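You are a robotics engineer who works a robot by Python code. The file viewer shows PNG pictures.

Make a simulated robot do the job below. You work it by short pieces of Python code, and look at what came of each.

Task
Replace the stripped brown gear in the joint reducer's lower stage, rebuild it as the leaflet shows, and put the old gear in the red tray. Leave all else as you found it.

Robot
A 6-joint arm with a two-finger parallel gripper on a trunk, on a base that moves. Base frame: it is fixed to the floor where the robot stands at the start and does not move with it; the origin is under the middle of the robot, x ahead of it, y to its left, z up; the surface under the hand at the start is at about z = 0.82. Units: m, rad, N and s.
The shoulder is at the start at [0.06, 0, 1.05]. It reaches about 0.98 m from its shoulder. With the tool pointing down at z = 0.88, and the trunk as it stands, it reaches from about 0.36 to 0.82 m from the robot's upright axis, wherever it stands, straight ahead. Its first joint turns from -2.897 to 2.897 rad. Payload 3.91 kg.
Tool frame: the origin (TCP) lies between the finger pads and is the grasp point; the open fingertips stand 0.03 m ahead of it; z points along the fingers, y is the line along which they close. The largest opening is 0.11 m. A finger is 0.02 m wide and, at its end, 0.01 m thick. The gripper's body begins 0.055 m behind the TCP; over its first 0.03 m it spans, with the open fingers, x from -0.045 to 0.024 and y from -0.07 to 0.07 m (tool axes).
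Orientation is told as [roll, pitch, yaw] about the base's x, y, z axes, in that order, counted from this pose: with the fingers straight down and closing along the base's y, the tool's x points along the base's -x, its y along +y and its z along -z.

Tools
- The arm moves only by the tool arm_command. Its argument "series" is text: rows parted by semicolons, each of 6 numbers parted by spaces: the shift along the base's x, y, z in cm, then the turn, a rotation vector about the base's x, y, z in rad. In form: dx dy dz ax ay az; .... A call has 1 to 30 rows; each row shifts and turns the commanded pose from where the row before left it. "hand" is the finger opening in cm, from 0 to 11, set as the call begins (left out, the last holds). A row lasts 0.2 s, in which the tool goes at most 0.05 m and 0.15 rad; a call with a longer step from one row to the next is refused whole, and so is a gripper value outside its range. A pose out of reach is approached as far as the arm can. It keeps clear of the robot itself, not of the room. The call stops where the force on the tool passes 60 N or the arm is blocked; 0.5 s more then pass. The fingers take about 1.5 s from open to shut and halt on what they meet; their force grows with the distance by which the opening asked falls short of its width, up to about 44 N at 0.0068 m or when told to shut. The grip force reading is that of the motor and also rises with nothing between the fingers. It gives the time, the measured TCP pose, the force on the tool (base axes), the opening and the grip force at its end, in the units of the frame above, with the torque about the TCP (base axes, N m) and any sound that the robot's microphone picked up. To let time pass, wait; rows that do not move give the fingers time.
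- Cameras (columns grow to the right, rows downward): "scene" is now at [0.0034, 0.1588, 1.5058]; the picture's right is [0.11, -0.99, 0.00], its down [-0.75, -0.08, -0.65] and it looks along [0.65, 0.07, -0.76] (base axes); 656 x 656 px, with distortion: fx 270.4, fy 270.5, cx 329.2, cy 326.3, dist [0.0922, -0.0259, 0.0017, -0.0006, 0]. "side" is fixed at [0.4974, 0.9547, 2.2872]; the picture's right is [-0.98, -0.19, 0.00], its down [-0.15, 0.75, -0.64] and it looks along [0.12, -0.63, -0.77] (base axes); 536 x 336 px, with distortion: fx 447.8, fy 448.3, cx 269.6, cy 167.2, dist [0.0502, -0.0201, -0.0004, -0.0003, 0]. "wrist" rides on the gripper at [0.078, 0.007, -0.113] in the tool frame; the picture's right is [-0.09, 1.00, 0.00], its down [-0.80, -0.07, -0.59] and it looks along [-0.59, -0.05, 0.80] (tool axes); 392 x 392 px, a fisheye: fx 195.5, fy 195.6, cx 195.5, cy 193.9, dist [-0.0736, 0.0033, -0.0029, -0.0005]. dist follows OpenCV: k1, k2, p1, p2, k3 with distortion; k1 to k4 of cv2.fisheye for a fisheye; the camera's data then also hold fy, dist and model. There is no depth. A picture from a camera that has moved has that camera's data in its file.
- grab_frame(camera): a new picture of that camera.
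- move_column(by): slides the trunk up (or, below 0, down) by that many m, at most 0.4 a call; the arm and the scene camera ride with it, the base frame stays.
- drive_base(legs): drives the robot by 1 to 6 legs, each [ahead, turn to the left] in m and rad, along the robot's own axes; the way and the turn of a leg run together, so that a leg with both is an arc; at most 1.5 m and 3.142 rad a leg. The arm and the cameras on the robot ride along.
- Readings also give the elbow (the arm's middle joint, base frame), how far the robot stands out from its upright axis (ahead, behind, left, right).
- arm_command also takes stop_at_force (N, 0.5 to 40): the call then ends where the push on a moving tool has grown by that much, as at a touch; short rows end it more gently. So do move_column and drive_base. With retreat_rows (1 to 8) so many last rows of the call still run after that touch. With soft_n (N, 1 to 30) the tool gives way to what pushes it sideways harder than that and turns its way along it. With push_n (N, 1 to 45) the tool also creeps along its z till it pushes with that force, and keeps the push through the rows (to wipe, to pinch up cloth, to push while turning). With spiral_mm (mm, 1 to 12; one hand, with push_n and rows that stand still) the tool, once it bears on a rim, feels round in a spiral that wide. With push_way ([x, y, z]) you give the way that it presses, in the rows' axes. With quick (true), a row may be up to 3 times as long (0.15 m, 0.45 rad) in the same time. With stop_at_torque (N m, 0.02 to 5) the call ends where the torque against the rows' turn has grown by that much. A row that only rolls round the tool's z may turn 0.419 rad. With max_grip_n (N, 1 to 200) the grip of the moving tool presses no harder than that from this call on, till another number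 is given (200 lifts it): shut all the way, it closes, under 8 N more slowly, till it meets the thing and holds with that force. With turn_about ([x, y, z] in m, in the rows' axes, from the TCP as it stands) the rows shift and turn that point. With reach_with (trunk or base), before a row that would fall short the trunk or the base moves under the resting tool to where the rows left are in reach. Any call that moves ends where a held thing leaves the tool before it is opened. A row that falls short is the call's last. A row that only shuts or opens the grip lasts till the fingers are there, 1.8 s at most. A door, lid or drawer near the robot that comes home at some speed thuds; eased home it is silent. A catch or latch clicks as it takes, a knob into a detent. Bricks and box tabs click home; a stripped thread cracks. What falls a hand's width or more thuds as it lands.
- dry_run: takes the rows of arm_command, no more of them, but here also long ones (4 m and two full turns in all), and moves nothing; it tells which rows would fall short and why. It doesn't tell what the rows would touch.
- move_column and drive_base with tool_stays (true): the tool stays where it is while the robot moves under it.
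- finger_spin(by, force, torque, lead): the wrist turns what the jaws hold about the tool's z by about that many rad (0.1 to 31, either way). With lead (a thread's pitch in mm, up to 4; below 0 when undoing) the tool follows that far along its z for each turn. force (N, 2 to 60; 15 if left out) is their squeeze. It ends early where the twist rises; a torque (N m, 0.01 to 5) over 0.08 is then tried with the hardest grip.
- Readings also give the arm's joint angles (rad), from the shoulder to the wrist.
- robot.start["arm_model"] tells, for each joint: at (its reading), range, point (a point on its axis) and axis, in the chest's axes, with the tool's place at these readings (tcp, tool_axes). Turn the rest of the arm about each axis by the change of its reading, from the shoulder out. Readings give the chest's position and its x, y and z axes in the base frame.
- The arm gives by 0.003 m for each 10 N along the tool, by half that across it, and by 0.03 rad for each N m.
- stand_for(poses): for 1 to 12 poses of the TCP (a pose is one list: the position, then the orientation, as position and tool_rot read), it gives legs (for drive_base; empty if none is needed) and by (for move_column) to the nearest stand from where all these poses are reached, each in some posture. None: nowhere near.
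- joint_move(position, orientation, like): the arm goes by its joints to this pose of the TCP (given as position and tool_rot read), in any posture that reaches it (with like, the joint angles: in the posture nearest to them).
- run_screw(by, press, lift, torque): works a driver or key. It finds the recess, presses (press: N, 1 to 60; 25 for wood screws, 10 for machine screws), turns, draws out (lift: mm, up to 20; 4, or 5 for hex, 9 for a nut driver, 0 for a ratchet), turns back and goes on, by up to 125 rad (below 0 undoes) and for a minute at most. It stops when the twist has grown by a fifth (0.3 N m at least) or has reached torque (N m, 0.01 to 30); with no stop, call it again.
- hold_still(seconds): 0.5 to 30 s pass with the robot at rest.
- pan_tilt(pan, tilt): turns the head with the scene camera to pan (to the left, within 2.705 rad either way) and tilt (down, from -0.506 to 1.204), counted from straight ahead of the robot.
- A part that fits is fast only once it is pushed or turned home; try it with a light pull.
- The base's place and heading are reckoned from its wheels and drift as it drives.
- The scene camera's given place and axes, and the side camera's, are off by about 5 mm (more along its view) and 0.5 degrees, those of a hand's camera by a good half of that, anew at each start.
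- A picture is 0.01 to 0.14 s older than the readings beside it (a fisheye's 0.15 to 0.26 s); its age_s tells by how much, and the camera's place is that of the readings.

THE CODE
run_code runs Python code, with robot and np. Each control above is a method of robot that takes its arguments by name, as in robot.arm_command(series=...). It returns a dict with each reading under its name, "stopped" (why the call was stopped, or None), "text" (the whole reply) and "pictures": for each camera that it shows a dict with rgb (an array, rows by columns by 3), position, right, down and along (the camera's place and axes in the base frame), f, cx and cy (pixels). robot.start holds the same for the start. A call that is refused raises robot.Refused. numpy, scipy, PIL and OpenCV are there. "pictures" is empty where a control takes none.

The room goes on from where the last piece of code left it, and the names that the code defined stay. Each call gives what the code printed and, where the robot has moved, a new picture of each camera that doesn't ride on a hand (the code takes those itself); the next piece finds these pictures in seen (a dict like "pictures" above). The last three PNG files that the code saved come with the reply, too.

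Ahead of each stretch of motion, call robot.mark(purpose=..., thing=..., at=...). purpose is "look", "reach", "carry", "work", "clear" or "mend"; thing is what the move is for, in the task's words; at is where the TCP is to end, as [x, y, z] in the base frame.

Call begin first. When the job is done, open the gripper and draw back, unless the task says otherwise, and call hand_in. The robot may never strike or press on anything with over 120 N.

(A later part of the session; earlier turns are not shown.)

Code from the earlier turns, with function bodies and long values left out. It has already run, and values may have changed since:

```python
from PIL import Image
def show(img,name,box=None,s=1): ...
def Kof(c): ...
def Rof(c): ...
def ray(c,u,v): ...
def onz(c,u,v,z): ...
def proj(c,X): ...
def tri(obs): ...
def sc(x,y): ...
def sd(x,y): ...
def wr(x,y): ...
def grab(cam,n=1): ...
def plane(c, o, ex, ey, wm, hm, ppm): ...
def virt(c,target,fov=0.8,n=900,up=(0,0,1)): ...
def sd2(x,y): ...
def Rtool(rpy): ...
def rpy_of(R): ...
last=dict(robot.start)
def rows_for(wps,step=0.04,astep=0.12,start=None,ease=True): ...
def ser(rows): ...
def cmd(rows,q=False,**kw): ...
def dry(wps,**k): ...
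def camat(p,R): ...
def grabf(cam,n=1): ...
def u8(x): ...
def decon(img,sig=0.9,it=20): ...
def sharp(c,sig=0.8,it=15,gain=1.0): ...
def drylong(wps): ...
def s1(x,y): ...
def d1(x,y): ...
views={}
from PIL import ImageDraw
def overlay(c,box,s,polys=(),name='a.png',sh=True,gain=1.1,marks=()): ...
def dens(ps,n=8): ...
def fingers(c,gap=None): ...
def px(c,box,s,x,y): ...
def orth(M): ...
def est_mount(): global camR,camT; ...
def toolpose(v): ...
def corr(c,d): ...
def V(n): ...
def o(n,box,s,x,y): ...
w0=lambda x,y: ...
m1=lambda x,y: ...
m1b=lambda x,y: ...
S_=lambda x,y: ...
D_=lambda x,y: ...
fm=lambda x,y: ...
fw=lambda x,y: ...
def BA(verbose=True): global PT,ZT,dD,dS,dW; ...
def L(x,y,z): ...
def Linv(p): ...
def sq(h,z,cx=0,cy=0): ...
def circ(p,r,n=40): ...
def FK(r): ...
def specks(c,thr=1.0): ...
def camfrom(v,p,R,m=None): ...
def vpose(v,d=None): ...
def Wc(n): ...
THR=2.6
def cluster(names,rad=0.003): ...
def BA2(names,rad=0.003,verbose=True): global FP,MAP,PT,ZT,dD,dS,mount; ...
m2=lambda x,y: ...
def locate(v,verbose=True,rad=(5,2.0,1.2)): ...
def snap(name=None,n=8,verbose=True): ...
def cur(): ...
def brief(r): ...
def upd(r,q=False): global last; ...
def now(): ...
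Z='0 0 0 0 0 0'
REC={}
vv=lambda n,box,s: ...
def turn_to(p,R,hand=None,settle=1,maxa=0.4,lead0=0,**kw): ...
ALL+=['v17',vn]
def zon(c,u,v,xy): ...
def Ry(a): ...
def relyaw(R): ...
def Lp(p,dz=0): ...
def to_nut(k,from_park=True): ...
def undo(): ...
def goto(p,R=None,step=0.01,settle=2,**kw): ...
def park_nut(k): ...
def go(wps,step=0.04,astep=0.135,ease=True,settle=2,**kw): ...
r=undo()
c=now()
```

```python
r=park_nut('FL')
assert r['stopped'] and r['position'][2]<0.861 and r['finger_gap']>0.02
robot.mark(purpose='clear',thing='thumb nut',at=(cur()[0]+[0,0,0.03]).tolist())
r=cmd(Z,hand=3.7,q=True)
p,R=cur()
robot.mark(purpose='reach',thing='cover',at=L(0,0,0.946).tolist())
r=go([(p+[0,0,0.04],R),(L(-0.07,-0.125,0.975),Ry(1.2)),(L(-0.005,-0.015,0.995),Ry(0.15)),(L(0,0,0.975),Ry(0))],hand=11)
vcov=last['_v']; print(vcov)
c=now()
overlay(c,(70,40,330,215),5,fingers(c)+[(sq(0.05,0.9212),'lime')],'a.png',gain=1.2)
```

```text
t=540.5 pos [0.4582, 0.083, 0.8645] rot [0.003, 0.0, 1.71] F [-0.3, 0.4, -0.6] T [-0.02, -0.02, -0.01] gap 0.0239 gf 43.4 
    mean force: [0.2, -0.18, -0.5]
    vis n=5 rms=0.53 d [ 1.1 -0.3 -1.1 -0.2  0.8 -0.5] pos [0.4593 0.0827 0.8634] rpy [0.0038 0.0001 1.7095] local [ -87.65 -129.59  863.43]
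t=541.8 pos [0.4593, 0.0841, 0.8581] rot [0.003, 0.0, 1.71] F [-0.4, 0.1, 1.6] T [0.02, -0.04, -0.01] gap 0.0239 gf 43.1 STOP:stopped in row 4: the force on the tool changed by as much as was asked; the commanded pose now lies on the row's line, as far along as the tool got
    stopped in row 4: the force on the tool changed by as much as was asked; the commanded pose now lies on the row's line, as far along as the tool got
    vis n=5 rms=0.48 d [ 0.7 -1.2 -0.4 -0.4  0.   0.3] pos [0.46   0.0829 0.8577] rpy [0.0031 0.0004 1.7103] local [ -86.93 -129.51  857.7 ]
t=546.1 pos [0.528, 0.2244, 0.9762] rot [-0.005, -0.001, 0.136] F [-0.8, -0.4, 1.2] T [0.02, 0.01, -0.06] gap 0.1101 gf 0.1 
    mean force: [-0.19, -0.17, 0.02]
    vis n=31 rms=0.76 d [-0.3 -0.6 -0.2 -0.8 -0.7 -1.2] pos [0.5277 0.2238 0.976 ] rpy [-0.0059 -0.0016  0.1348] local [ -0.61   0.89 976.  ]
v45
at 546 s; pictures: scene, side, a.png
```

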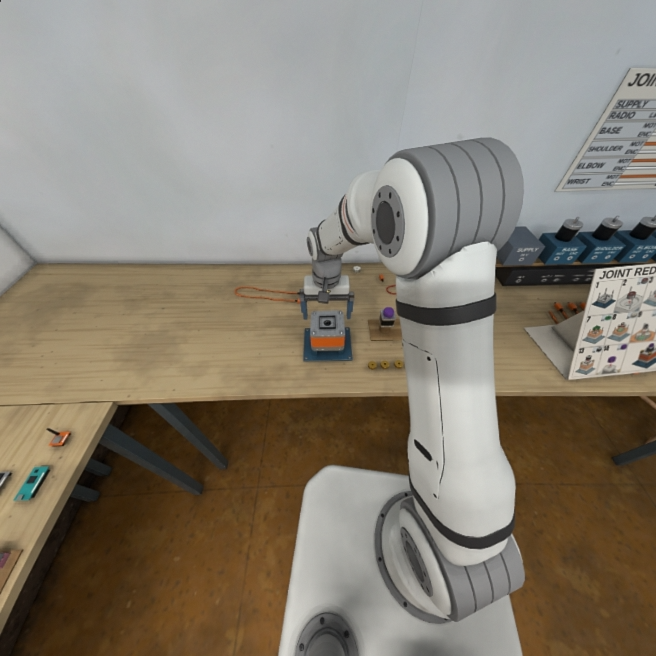

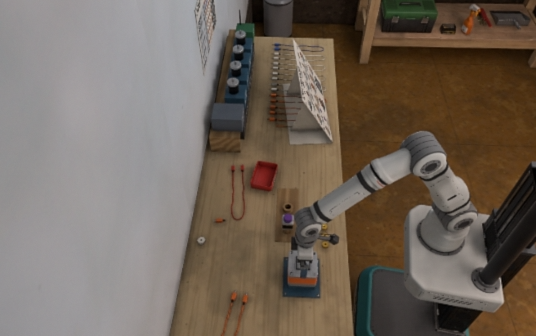

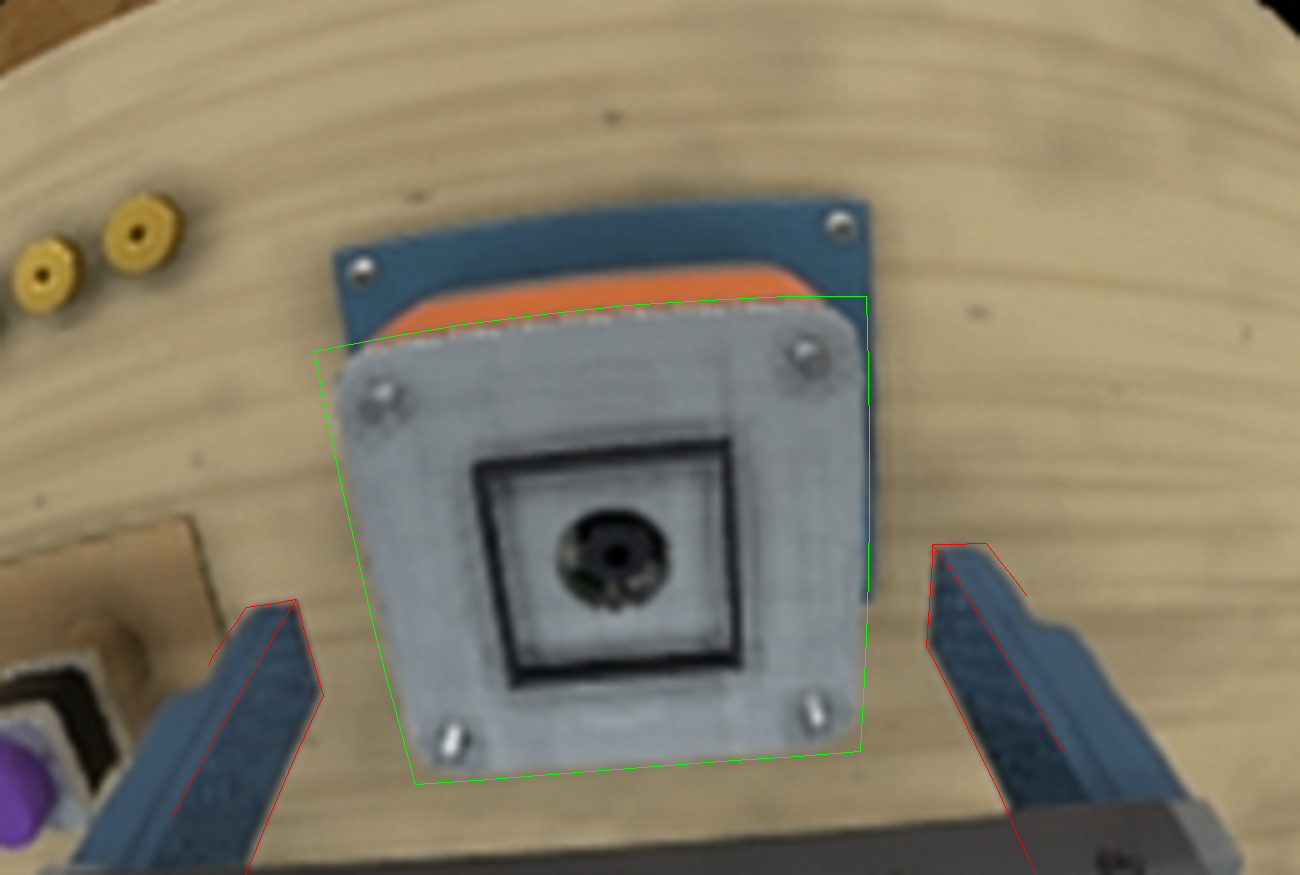

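```python
for n,v in views.items():
    if 'r' in v: print(n,v['r']['time_s'],np.round(Linv(vpose(v)[0])*1000),round(relyaw(v['R']),2),np.round(v['d']*1000,1), 'sp' in v and int((v['sp'][:,2]>THR).sum()))
```

```text
v1 11.0 [  1.   0. 963.] 0.01 [ 0.9  0.8 -0.4  0.5  0.  -0.9] 39
v2 12.5 [  1.   2. 977.] 0.01 [-0.7  0.7  0.1  0.4 -0.1 -1. ] 39
v3 15.0 [  55. -188.  953.] 0.01 [-0.2  0.6  0.1  0.1 -0.2 -0.4] 43
v4 16.0 [  56. -190.  928.] 0.01 [ 0.1  0.   0.1  0.  -0.7 -0.2] 42
v5 18.2 [  56. -189.  898.] 0.01 [ 0.1  0.1  0.1  0.1 -0.6 -0.8] 36
v6 18.7 [  56. -190.  898.] 0.01 [ 0.1 -0.2  0.1  0.  -0.4 -0.6] 33
v7 20.8 [-39. -39. 978.] -0.0 [ 0.1 -0.2  0.6 -1.4  0.5  2.9] 44
v8 21.6 [-36. -39. 961.] -0.0 [ 0.2 -0.5  2.4  0.6 -0.1 -0.1] 40
v9 23.1 [-36. -39. 952.] -0.0 [-0.1  0.3 -0.  -0.8 -0.2  0.3] 37
v10 23.9 [-40. -39. 957.] 0.01 [-0.5 -1.5 -0.2  1.  -0.  -0.5] 42
v11 24.6 [-40. -39. 956.] 0.0 [ 0.1 -1.5 -0.6 -0.6  1.3  1.4] 38
v12 26.0 [-39. -40. 956.] 0.8 [ 0.4 -2.2 -0.5 -0.7  0.3 -9.5] 33
v13 26.0 [-39. -39. 957.] 0.8 [ 0.3 -1.3 -0.3  0.1  0.4 -9.4] 32
v14 27.0 [-38. -40. 957.] 1.55 [-0.2 -0.8 -0.7 -0.4  0.9 -5.9] 26
v15 27.8 [-38. -40. 956.] 1.55 [-0.1 -0.9 -0.7 -0.5  1.   0.8] 29
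v16 29.4 [-40. -37. 959.] 0.01 [-0.8 -0.7  1.3  1.   0.7 -2.8] 38
v17 62.6 [-39. -39. 958.] 0.01 [-0.1  0.2  0.2  0.4 -0.3  2.9] 39
v18 124.1 [-38. -39. 962.] 2.81 [ 0.2 -1.4  1.1  0.1 -0.9  0.7] 53
v19 140.8 [-37. -40. 968.] 2.81 [ 1.2 -0.6  0.9  1.8  0.5  1.2] 51
v20 143.6 [ -86. -249.  866.] 1.57 [ 2.2 -0.5  1.1 -0.5 -0.4  2.6] 13
v21 145.1 [ -85. -249.  857.] 1.57 [ 0.7 -0.1  0.7  0.4  0.1  1.2] 12
v22 145.7 [ -86. -249.  857.] 1.57 [-0.4  0.5  1.  -0.3  0.4 -2.2] 12
v23 149.0 [ 39. -40. 971.] 0.0 [ 0.2  0.1 -0.2 -2.9 -0.4 -1.5] 39
v24 149.8 [ 38. -39. 961.] 0.0 [-0.1 -1.   3.4 -0.4  0.6  0.8] 35
v25 219.2 [ 40. -40. 961.] 2.8 [ 1.9 -1.8  0.4  1.5 -0.3  0.8] 44
v26 275.3 [ 39. -39. 969.] 2.8 [ 0.8 -1.6  1.   3.  -0.6 -0.1] 42
v27 278.3 [ -84. -209.  863.] 1.58 [ 0.3  0.7  0.1 -0.2 -0.4 -1.5] 8
v28 279.5 [ -84. -208.  858.] 1.58 [ 1.4  0.2  0.4 -0.3 -0.6 -4.6] 9
v29 280.3 [ -85. -208.  857.] 1.57 [-0.3  0.4  0.6 -0.3 -0.8 -5.5] 11
v30 283.6 [ 39.  38. 972.] 0.01 [ 0.3 -1.1  1.2 -0.3  0.5  5.7] 33
v31 284.5 [ 38.  39. 958.] 0.0 [-0.1 -0.4  1.  -1.8  0.7 -0.5] 31
v32 346.3 [ 40.  38. 961.] 2.97 [ 0.9 -3.1 -0.2  1.7  0.2 -1. ] 55
v33 401.6 [ 39.  39. 968.] 2.97 [ 1.4 -1.6 -0.3  0.4  0.5  2.6] 53
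v34 404.7 [ -85. -169.  868.] 1.57 [ 0.6 -0.4  3.9  0.1 -0.6  3.9] 12
v35 406.1 [ -85. -169.  857.] 1.57 [ 0.8  0.7  0.5 -0.2  0.2 -0.1] 9
v36 406.9 [ -85. -169.  857.] 1.57 [ 0.8  0.7  0.4  0.1 -0.  -0.1] 9
v37 410.1 [-38.  35. 974.] 0.0 [ 1.  -2.5  2.4  1.5 -1.  25.8] 38
v38 411.1 [-39.  42. 956.] -0.02 [ 0.  -1.3  0.1 -1.1  0.2 -0.3] 31
v39 411.8 [-39.  39. 958.] -0.0 [-0.4 -0.5  0.4  0.   0.1 -2.4] 34
v40 482.1 [-38.  38. 961.] 2.97 [ 1.2 -0.7  0.2 -0.1  0.6  1.4] 51
v41 537.2 [-38.  39. 969.] 2.99 [ 2.  -1.5 -0.2  2.4 -0.5  1.6] 47
v42 540.5 [ -88. -130.  863.] 1.57 [ 1.1 -0.3 -1.1 -0.2  0.8 -0.5] 12
v43 541.8 [ -87. -130.  858.] 1.57 [ 0.7 -1.2 -0.4 -0.4  0.   0.3] 16
v44 542.5 [ -87. -131.  857.] 1.57 [-0.2 -0.4  0.7  0.  -0.4  0.1] 10
v45 546.1 [ -1.   1. 976.] -0.0 [-0.3 -0.6 -0.2 -0.8 -0.7 -1.2] 36
at 546 s; pictures: none, as the robot has not moved
```

```python
ALL+=['v19','v25','v26','v31','v32','v33','v38','v39','v40','v41','v45','v15','v22','v36','v44']
BA2(ALL,0.003,False); BA2(ALL,0.0015)
C=np.mean([PT[k] for k in('FR','FL','BR','BL')],0); print(C)
for k in PT: 
    if k[:2]!='t_': print(k,PT[k],Linv(PT[k])*1000)
c=now()
def top(c,z,half=0.07,ppm=8000,cx=0,cy=0,gain=1.2,sig=0.8):
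    ex=L(0,-1,0)-L(0,0,0); ey=L(-1,0,0)-L(0,0,0)
    return plane(sharp(c,sig,12,gain),L(cx+half,cy+half,z),ex,ey,2*half,2*half,ppm)
def grid(img,half=0.07,ppm=8000,stepmm=10,cx=0,cy=0):
    im=Image.fromarray(img); d=ImageDraw.Draw(im); n=int(half*1000//stepmm)
    for i in range(-n,n+1):
        for j in range(-n,n+1):
            x=(half+i*stepmm/1000)*ppm; y=(half+j*stepmm/1000)*ppm
            s=8 if (i==0 and j==0) else 3
            d.line([(x-s,y),(x+s,y)],fill='lime'); d.line([(x,y-s),(x,y+s)],fill='lime')
    return np.array(im)
show(grid(top(c,0.9215)),'a.png')
show(grid(top(Wc('v41'),0.9215)),'b.png')
```

```text
mount [-0.9474  1.9558 -5.1141 -4.5475  4.7103  4.8025] +- [0.245  0.1697 0.6614 0.6623 0.883  1.0963] ZT 0.8190664166116296 0.000684564518511354 FP [0.0093 0.0301 0.0018] nspecks 92 rms 0.8333358057617886 out 27 1701
mount [-1.1151  1.9614 -5.008  -3.9475  4.6367  4.8126] +- [0.2474 0.1699 0.6609 0.6784 0.8837 1.0961] ZT 0.8189135471693257 0.000684875258074503 FP [0.0093 0.0301 0.0017] nspecks 94 rms 0.5909061484108956 out 5 1613
W0 28 [ 0.27 -0.37  0.78  0.51 -0.54  0.73]
m1 53 [-0.88  0.85 -0.07 -1.3   0.8   1.76]
m2 27 [ 0.8   0.65 -1.13  0.27 -0.73 -0.72]
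v1 24 [ 0.93  1.16 -0.52  0.98  0.21 -0.83]
v2 26 [-0.62  1.1  -0.    0.81  0.09 -0.98]
v3 24 [ 0.1   0.76 -0.04  0.21 -0.27 -0.25]
v4 21 [ 0.35  0.07 -0.14  0.24 -0.95 -0.17]
v5 17 [ 0.33  0.17 -0.14  0.31 -0.58 -0.68]
v7 27 [ 0.04  0.05  0.46 -0.87  0.56  2.9 ]
v9 23 [-0.2   0.56 -0.15 -0.71 -0.28  0.21]
v10 24 [-0.52 -1.2  -0.33  1.19 -0.06 -0.85]
v13 10 [ 0.17 -0.67 -0.56  0.01  0.2  -9.39]
v14 14 [-0.6  -0.02 -0.89 -0.22  1.37 -5.39]
v17 24 [-0.03  0.47  0.04  0.48  0.08  2.8 ]
v18 24 [-0.56 -0.79  1.   -0.37 -0.26  0.58]
v19 25 [ 0.24  0.03  0.63  0.82 -0.11  1.28]
v25 26 [ 1.22 -0.82  0.27 -0.04 -0.51  1.23]
v26 24 [ 0.12 -0.67  1.    1.73 -0.4   0.32]
v31 22 [-0.08  0.01  0.85 -1.34  0.44 -0.23]
v32 30 [ 0.03 -2.1  -0.29  0.42 -0.12 -0.51]
v33 33 [ 0.67 -0.38 -0.57 -1.07  0.86  3.03]
v38 17 [-0.14 -0.73  0.05 -1.23  0.09 -0.36]
v39 18 [-0.55 -0.02  0.38  0.05  0.34 -2.31]
v40 26 [ 0.03 -0.02  0.08 -0.54  0.29  1.12]
v41 23 [ 0.87 -0.79 -0.45  1.61 -0.88  1.36]
v45 20 [-0.13 -0.13 -0.3  -0.38  0.2  -1.14]
v15 14 [-0.65  0.22 -0.94  0.19  2.52  0.68]
v22 6 [-0.71  0.59  0.64 -0.22  0.39 -1.16]
v36 5 [0.41 1.   0.07 0.1  0.11 0.35]
v44 5 [-0.61 -0.    0.33  0.17 -0.18  0.54]
[0.528  0.2235 0.9337]
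post1 [0.6078 0.044  0.8557] [  54.5159 -188.7367  855.6801]
post2 [ 0.6216 -0.0507  0.8423] [  55.2523 -284.3838  842.3165]
FR [0.4951 0.1796 0.9334] [-38.5514 -39.0004 933.4277]
FL [0.484  0.2566 0.9348] [-39.0865  38.8032 934.7818]
BR [0.5719 0.1904 0.9332] [ 38.977  -38.7868 933.2067]
BL [0.561  0.2674 0.9334] [ 38.6608  38.984  933.364 ]
spare [0.9156 0.1499 0.8323] [ 373.8859 -125.8794  832.33  ]
knob [0.5282 0.2239 0.9741] [  0.2499   0.3826 974.1074]
at 546 s; pictures: a.png, b.png
```

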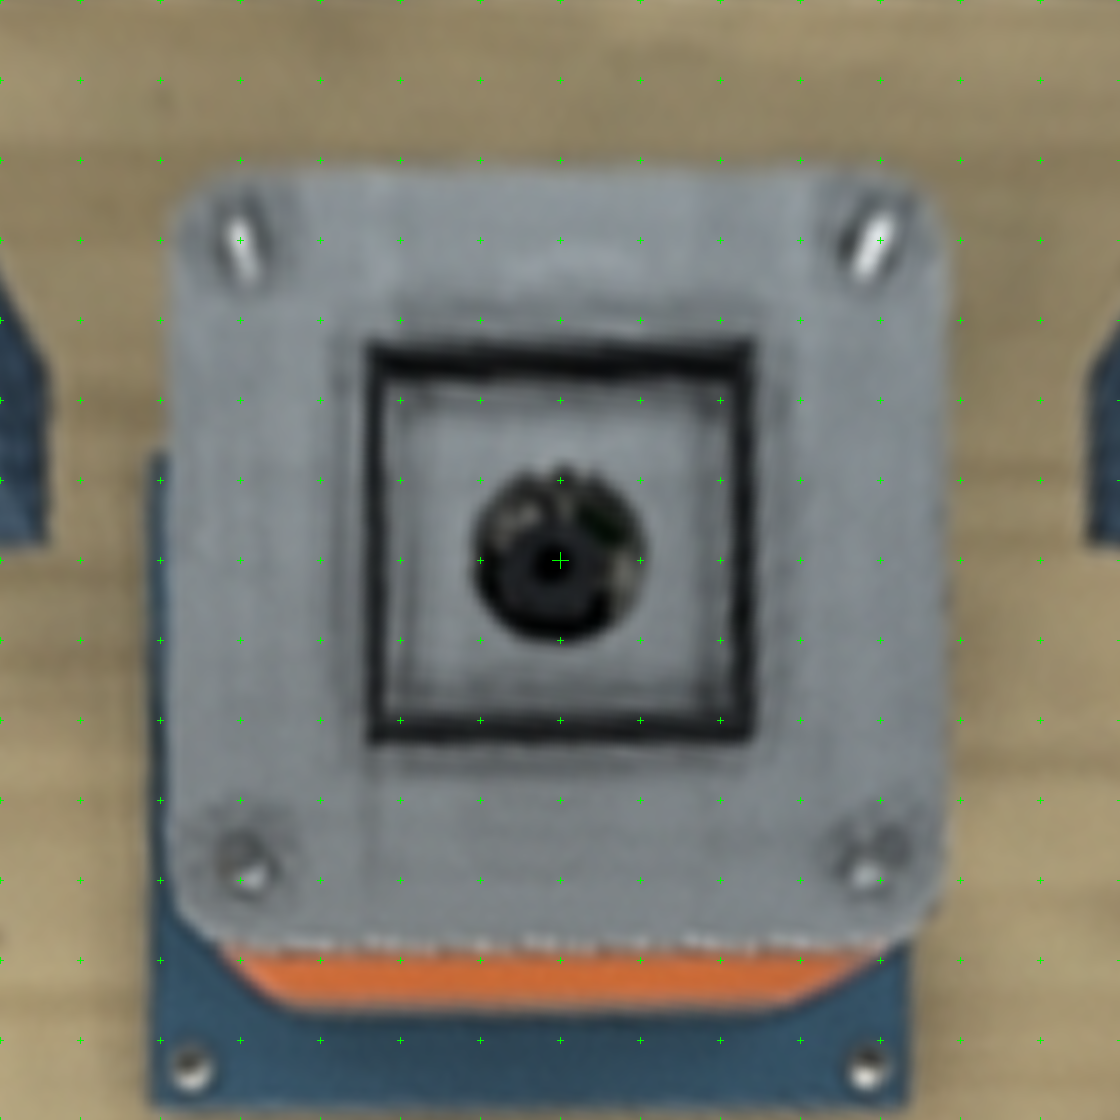

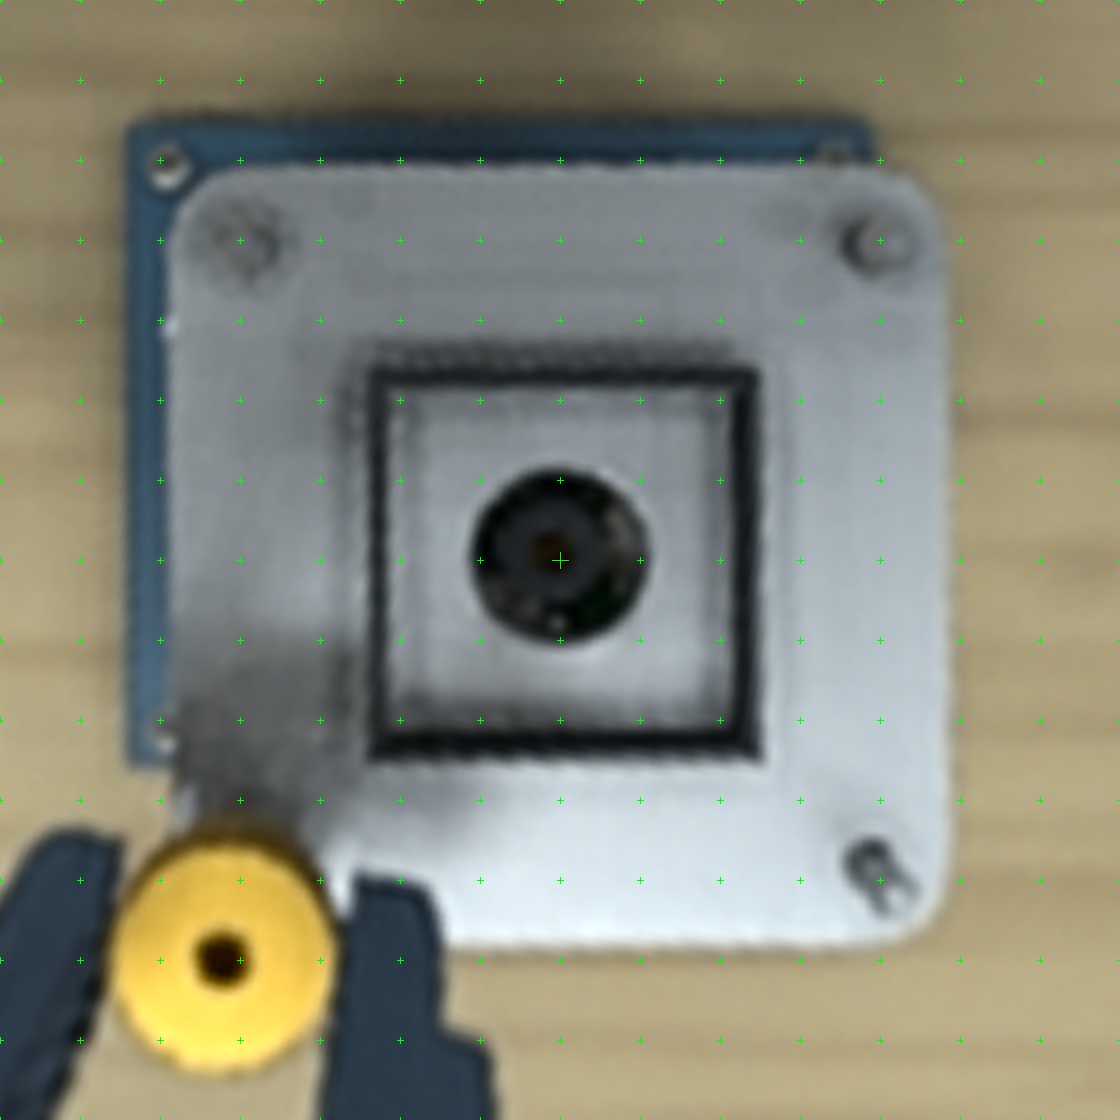

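```python
C=L(0.0005,0,C[2]); print(C)
r=goto(L(0,0,0.9467),Ry(0),step=0.012)
r=cmd(Z+';'+Z,hand=0)
REC['cover_seat']=last['_v']
c=now()
overlay(c,(70,40,330,215),5,[(sq(0.0488,0.9215),'lime')],'a.png',gain=1.2)
```

```text
[0.5285 0.2236 0.9337]
t=547.2 pos [0.5275, 0.2235, 0.9472] rot [0.002, 0.001, 0.136] F [0.1, 0.5, -0.4] T [-0.03, -0.01, -0.02] gap 0.1101 gf 0.0 
    mean force: [0.19, 0.35, -0.62]
    vis n=32 rms=0.70 d [ 1.4  0.1 -0.1  0.2  0.1 -0.2] pos [0.5289 0.2236 0.9471] rpy [0.0022 0.0011 0.1358] local [  0.39  -0.   947.12]
t=548.8 pos [0.5277, 0.2235, 0.9468] rot [0.002, 0.001, 0.136] F [-0.2, -0.4, 1.0] T [0.01, -0.01, 0.01] gap 0.0976 gf 44.1 
    mean force: [-0.26, 0.2, -0.18]
    vis n=35 rms=0.63 d [ 1.1  0.1 -0.3  0.3  0.  -0.1] pos [0.5288 0.2236 0.9465] rpy [0.0023 0.001  0.1359] local [  0.34  -0.06 946.47]
at 549 s; pictures: scene, side, a.png
```

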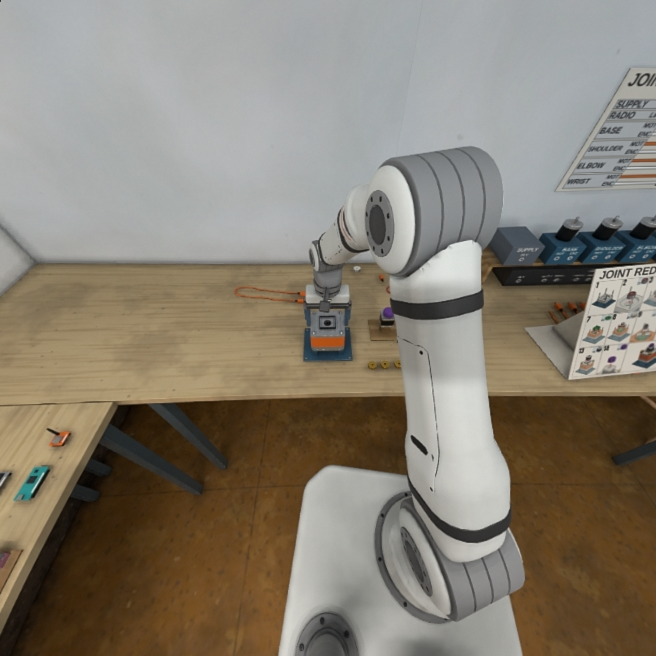

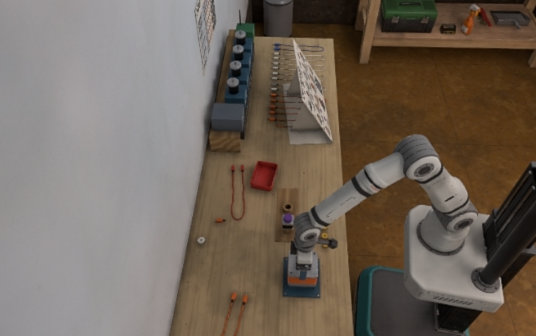

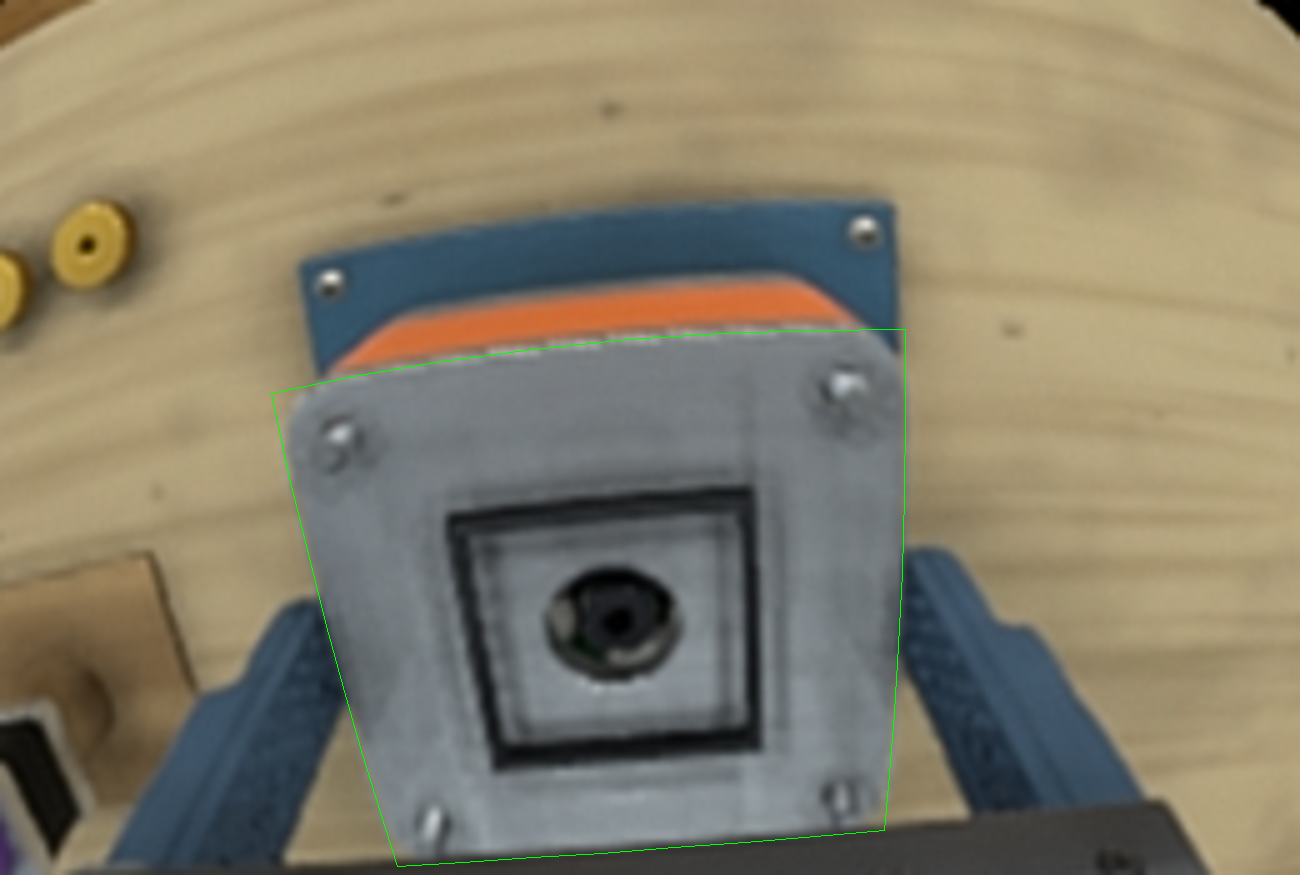

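```python
robot.mark(purpose='carry',thing='cover to the bench',at=L(-0.07,0.17,0.853).tolist())
r=cmd('0 0 0.2 0 0 0; 0 0 0.3 0 0 0;'+'0 0 0.5 0 0 0;'*4+Z+';'+Z,stop_at_force=15)
c=now()
overlay(c,(70,40,330,215),5,[],'a.png',gain=1.2)
S2=grabf('scene',10); show(sharp(S2,0.7,12,1.3)['rgb'],'b.png',(290,285,370,370),12)
```

```text
t=550.6 pos [0.5292, 0.2237, 0.9723] rot [0.002, 0.003, 0.136] F [0.0, -1.3, -2.5] T [0.03, -0.01, -0.06] gap 0.0976 gf 43.4 
    mean force: [0.1, -0.16, -1.83]
    vis n=40 rms=0.74 d [-1.  -0.2 -0.1  1.2 -0.4 -0.2] pos [0.5282 0.2235 0.9722] rpy [0.0031 0.0025 0.1358] local [ -0.26  -0.04 972.19]
at 551 s; pictures: scene, side, a.png, b.png
```

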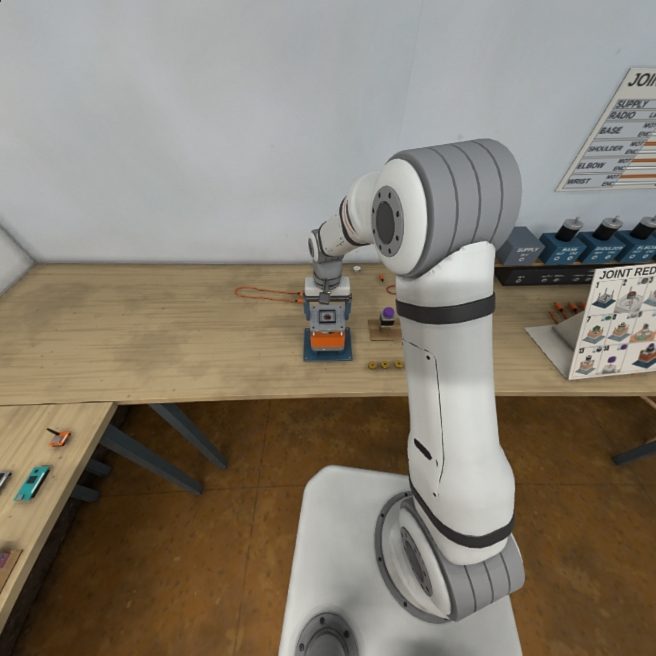

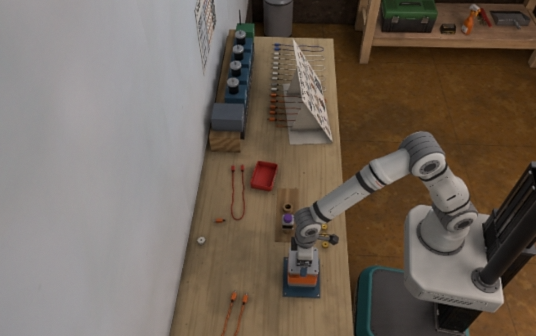

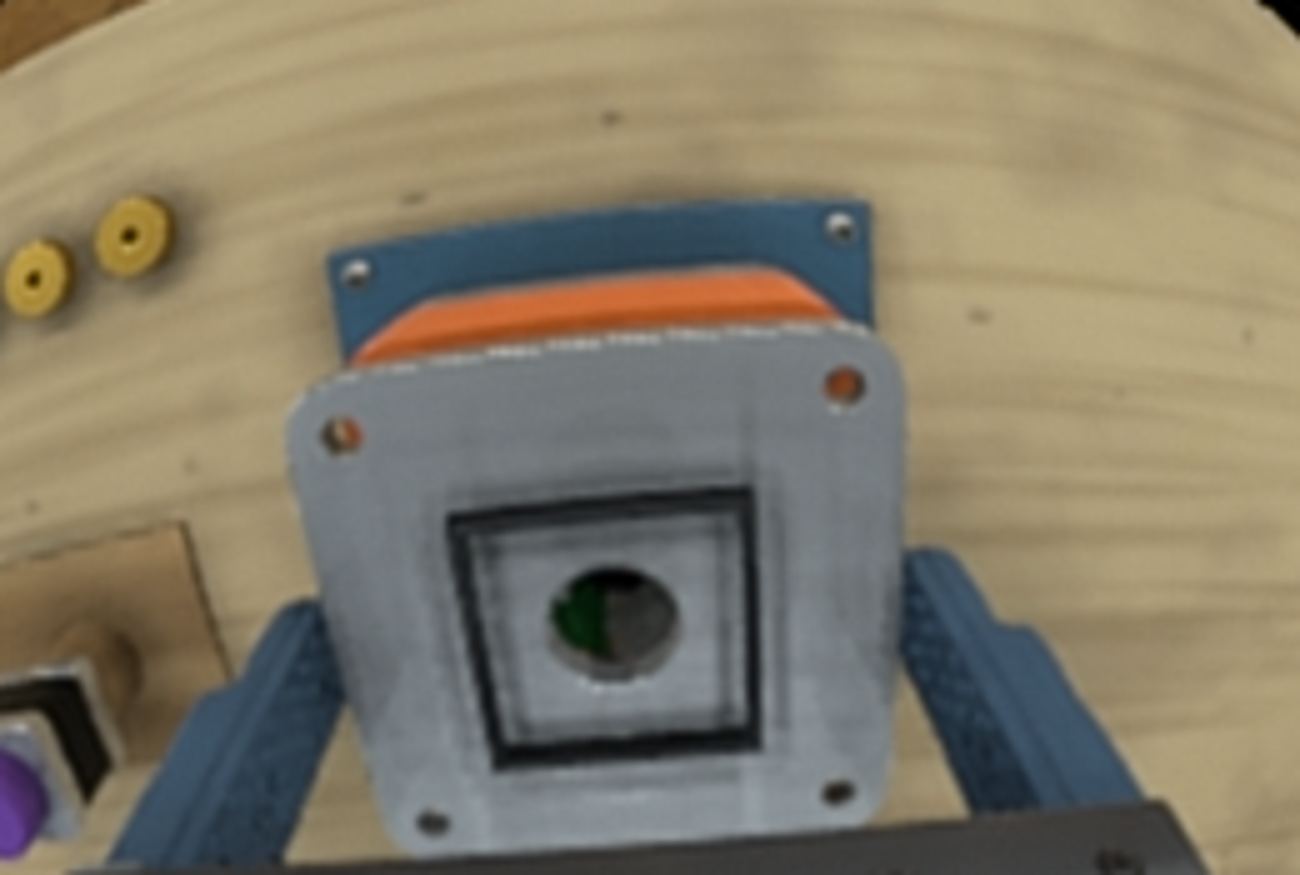

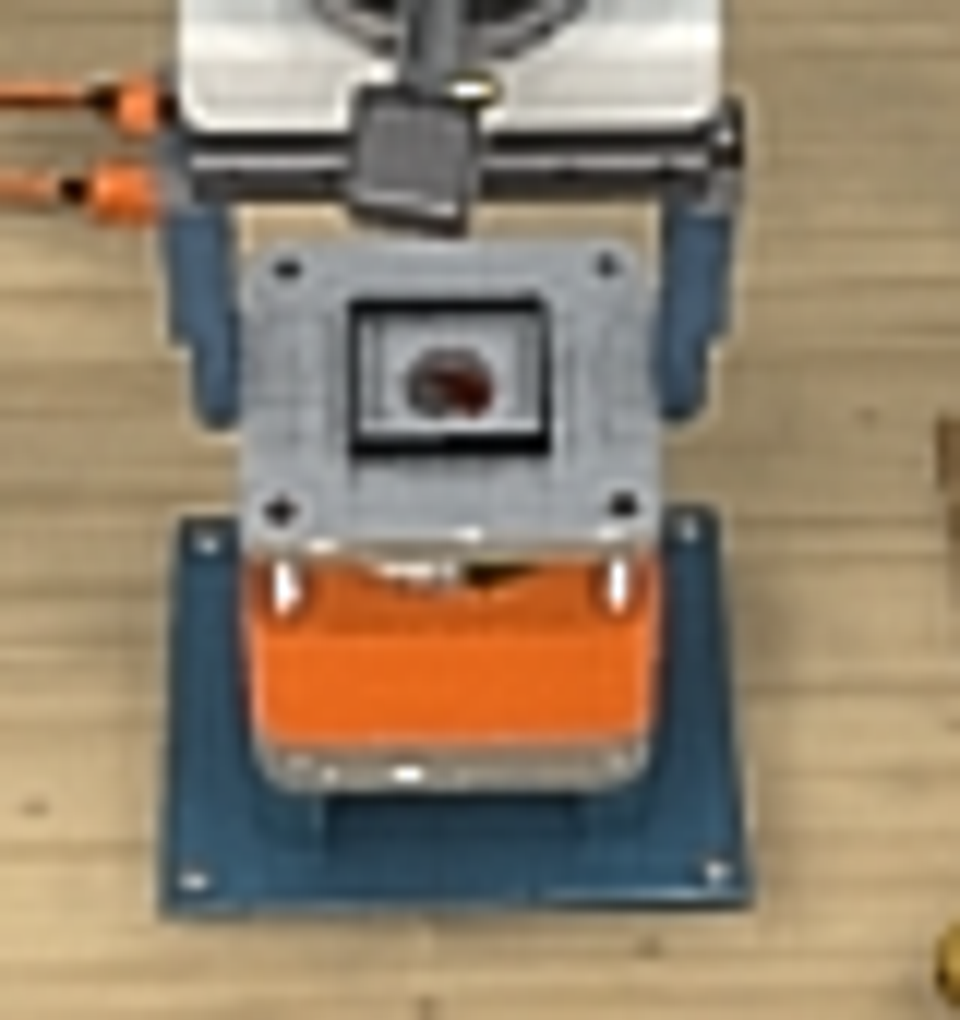

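```python
REC['cover_lift']=last['_v']
p,R=cur()
robot.mark(purpose='carry',thing='cover to the bench',at=L(-0.07,0.30,0.853).tolist())
r=go([(p+[0,0.003,0.012],R),(L(-0.04,0.16,0.985),R),(L(-0.068,0.285,0.92),R),(L(-0.07,0.30,0.862),Ry(0))],settle=0)
r=cmd('0 0 -0.3 0 0 0;'*6,stop_at_force=3)
c=now()
overlay(c,(0,20,392,215),3.5,[],'a.png',gain=1.2)
```

```text
t=553.3 pos [0.4189, 0.5121, 0.8635] rot [0.0, 0.0, 0.133] F [-0.5, 0.4, -1.7] T [0.02, 0.0, -0.02] gap 0.0976 gf 43.8 
    vis n=4 rms=0.46 d [ 0.9 -1.1  0.2 -0.6 -0.3  3.2] pos [0.4198 0.511  0.8637] rpy [-0.0006 -0.0002  0.1362] local [-68.45 299.53 863.66]
t=555.0 pos [0.4195, 0.5112, 0.8516] rot [0.005, 0.0, 0.136] F [0.5, 0.1, -1.8] T [0.0, -0.01, 0.01] gap 0.0976 gf 43.6 STOP:stopped in row 6: the force on the tool changed by as much as was asked; the commanded pose now lies on the row's line, as far along as the tool got
    stopped in row 6: the force on the tool changed by as much as was asked; the commanded pose now lies on the row's line, as far along as the tool got
    vis n=5 rms=0.63 d [-0.3  0.   0.7 -0.8 -0.3  0.4] pos [0.4192 0.5112 0.8523] rpy [ 0.0041 -0.0002  0.1364] local [-68.93 299.87 852.27]
at 555 s; pictures: scene, side, a.png
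```

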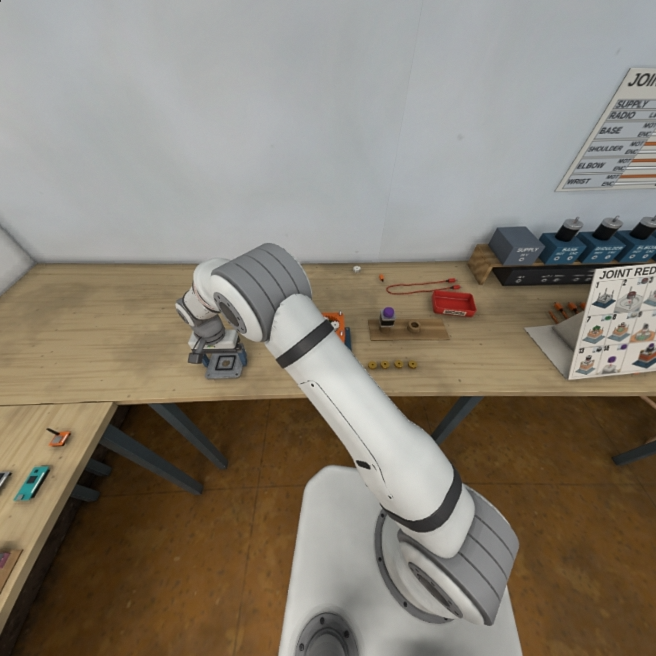

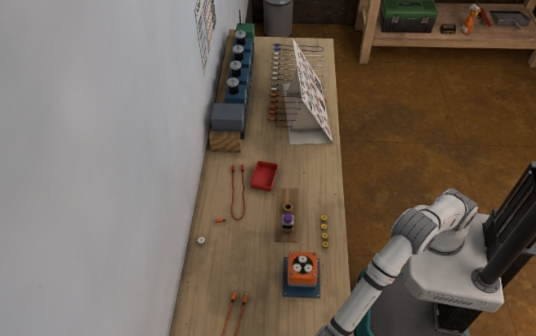

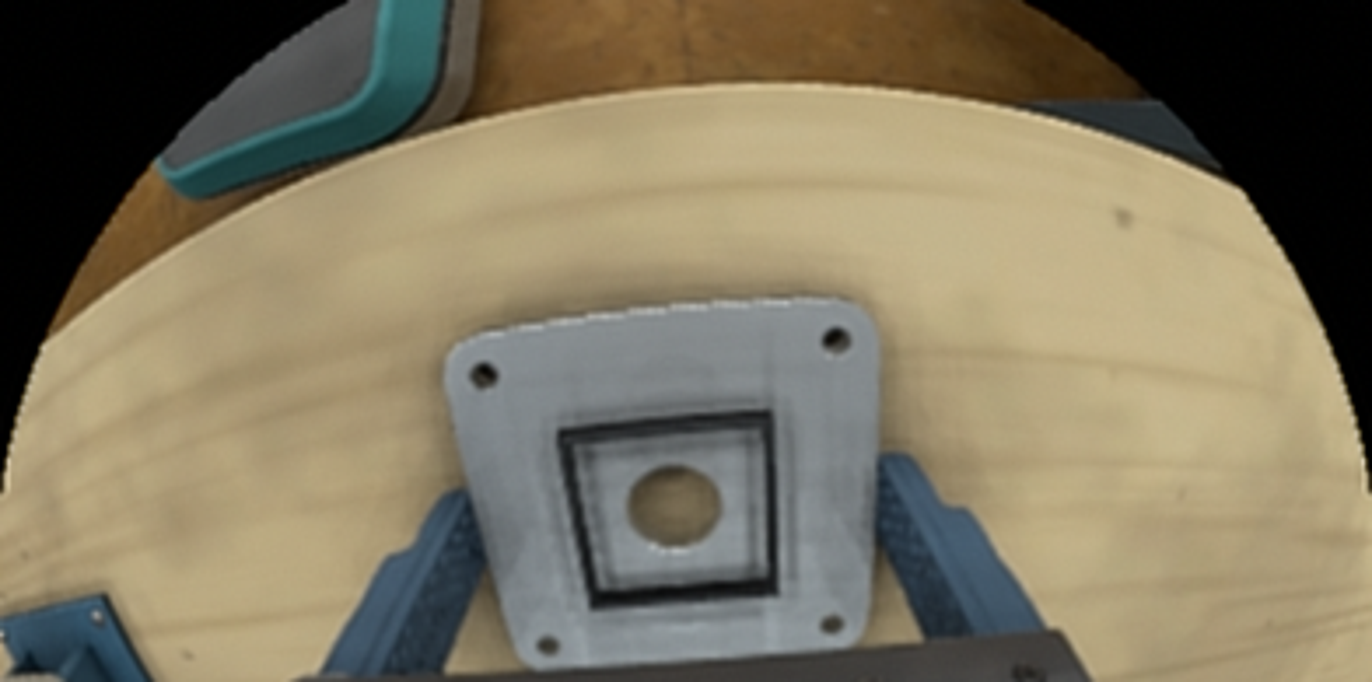

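```python
REC['cover_rest']=last['_v']
robot.mark(purpose='clear',thing='cover',at=(cur()[0]+[0,0,0.03]).tolist())
r=cmd('0 0 -0.04 0 0 0;'+Z,hand=11,q=True)
p,R=cur()
robot.mark(purpose='reach',thing='upper orange ring gear',at=L(0,0,0.932).tolist())
r=go([(p+[0,0,0.03],R),(L(-0.05,0.22,0.965),R),(L(-0.003,0.03,0.985),Ry(0)),(L(0,0,0.968),Ry(0))])
c=snap(n=20); vup=last['_v']; print(vup)
overlay(c,(110,70,280,200),8,[],'a.png',gain=1.2)
show(grid(top(c,0.912,0.055,10000),0.055,10000),'b.png')
```

```text
t=558.4 pos [0.5265, 0.2244, 0.9669] rot [-0.004, 0.0, 0.137] F [-0.1, -0.9, 0.2] T [0.03, -0.01, 0.02] gap 0.11 gf 0.0 
    mean force: [0.17, -0.23, 0.29]
    vis n=36 rms=0.67 d [ 0.2  0.7  0.5  2.3  0.5 -0.4] pos [0.5267 0.2251 0.9674] rpy [-0.0016  0.0002  0.1366] local [ -1.53   1.78 967.36]
    vis n=38 rms=0.69 d [0.2 0.7 0.5 2.6 0.1 0.1] pos [0.5267 0.2251 0.9674] rpy [-0.0014 -0.0003  0.1371] local [ -1.55   1.76 967.35]
v53
at 558 s; pictures: scene, side, a.png, b.png
```

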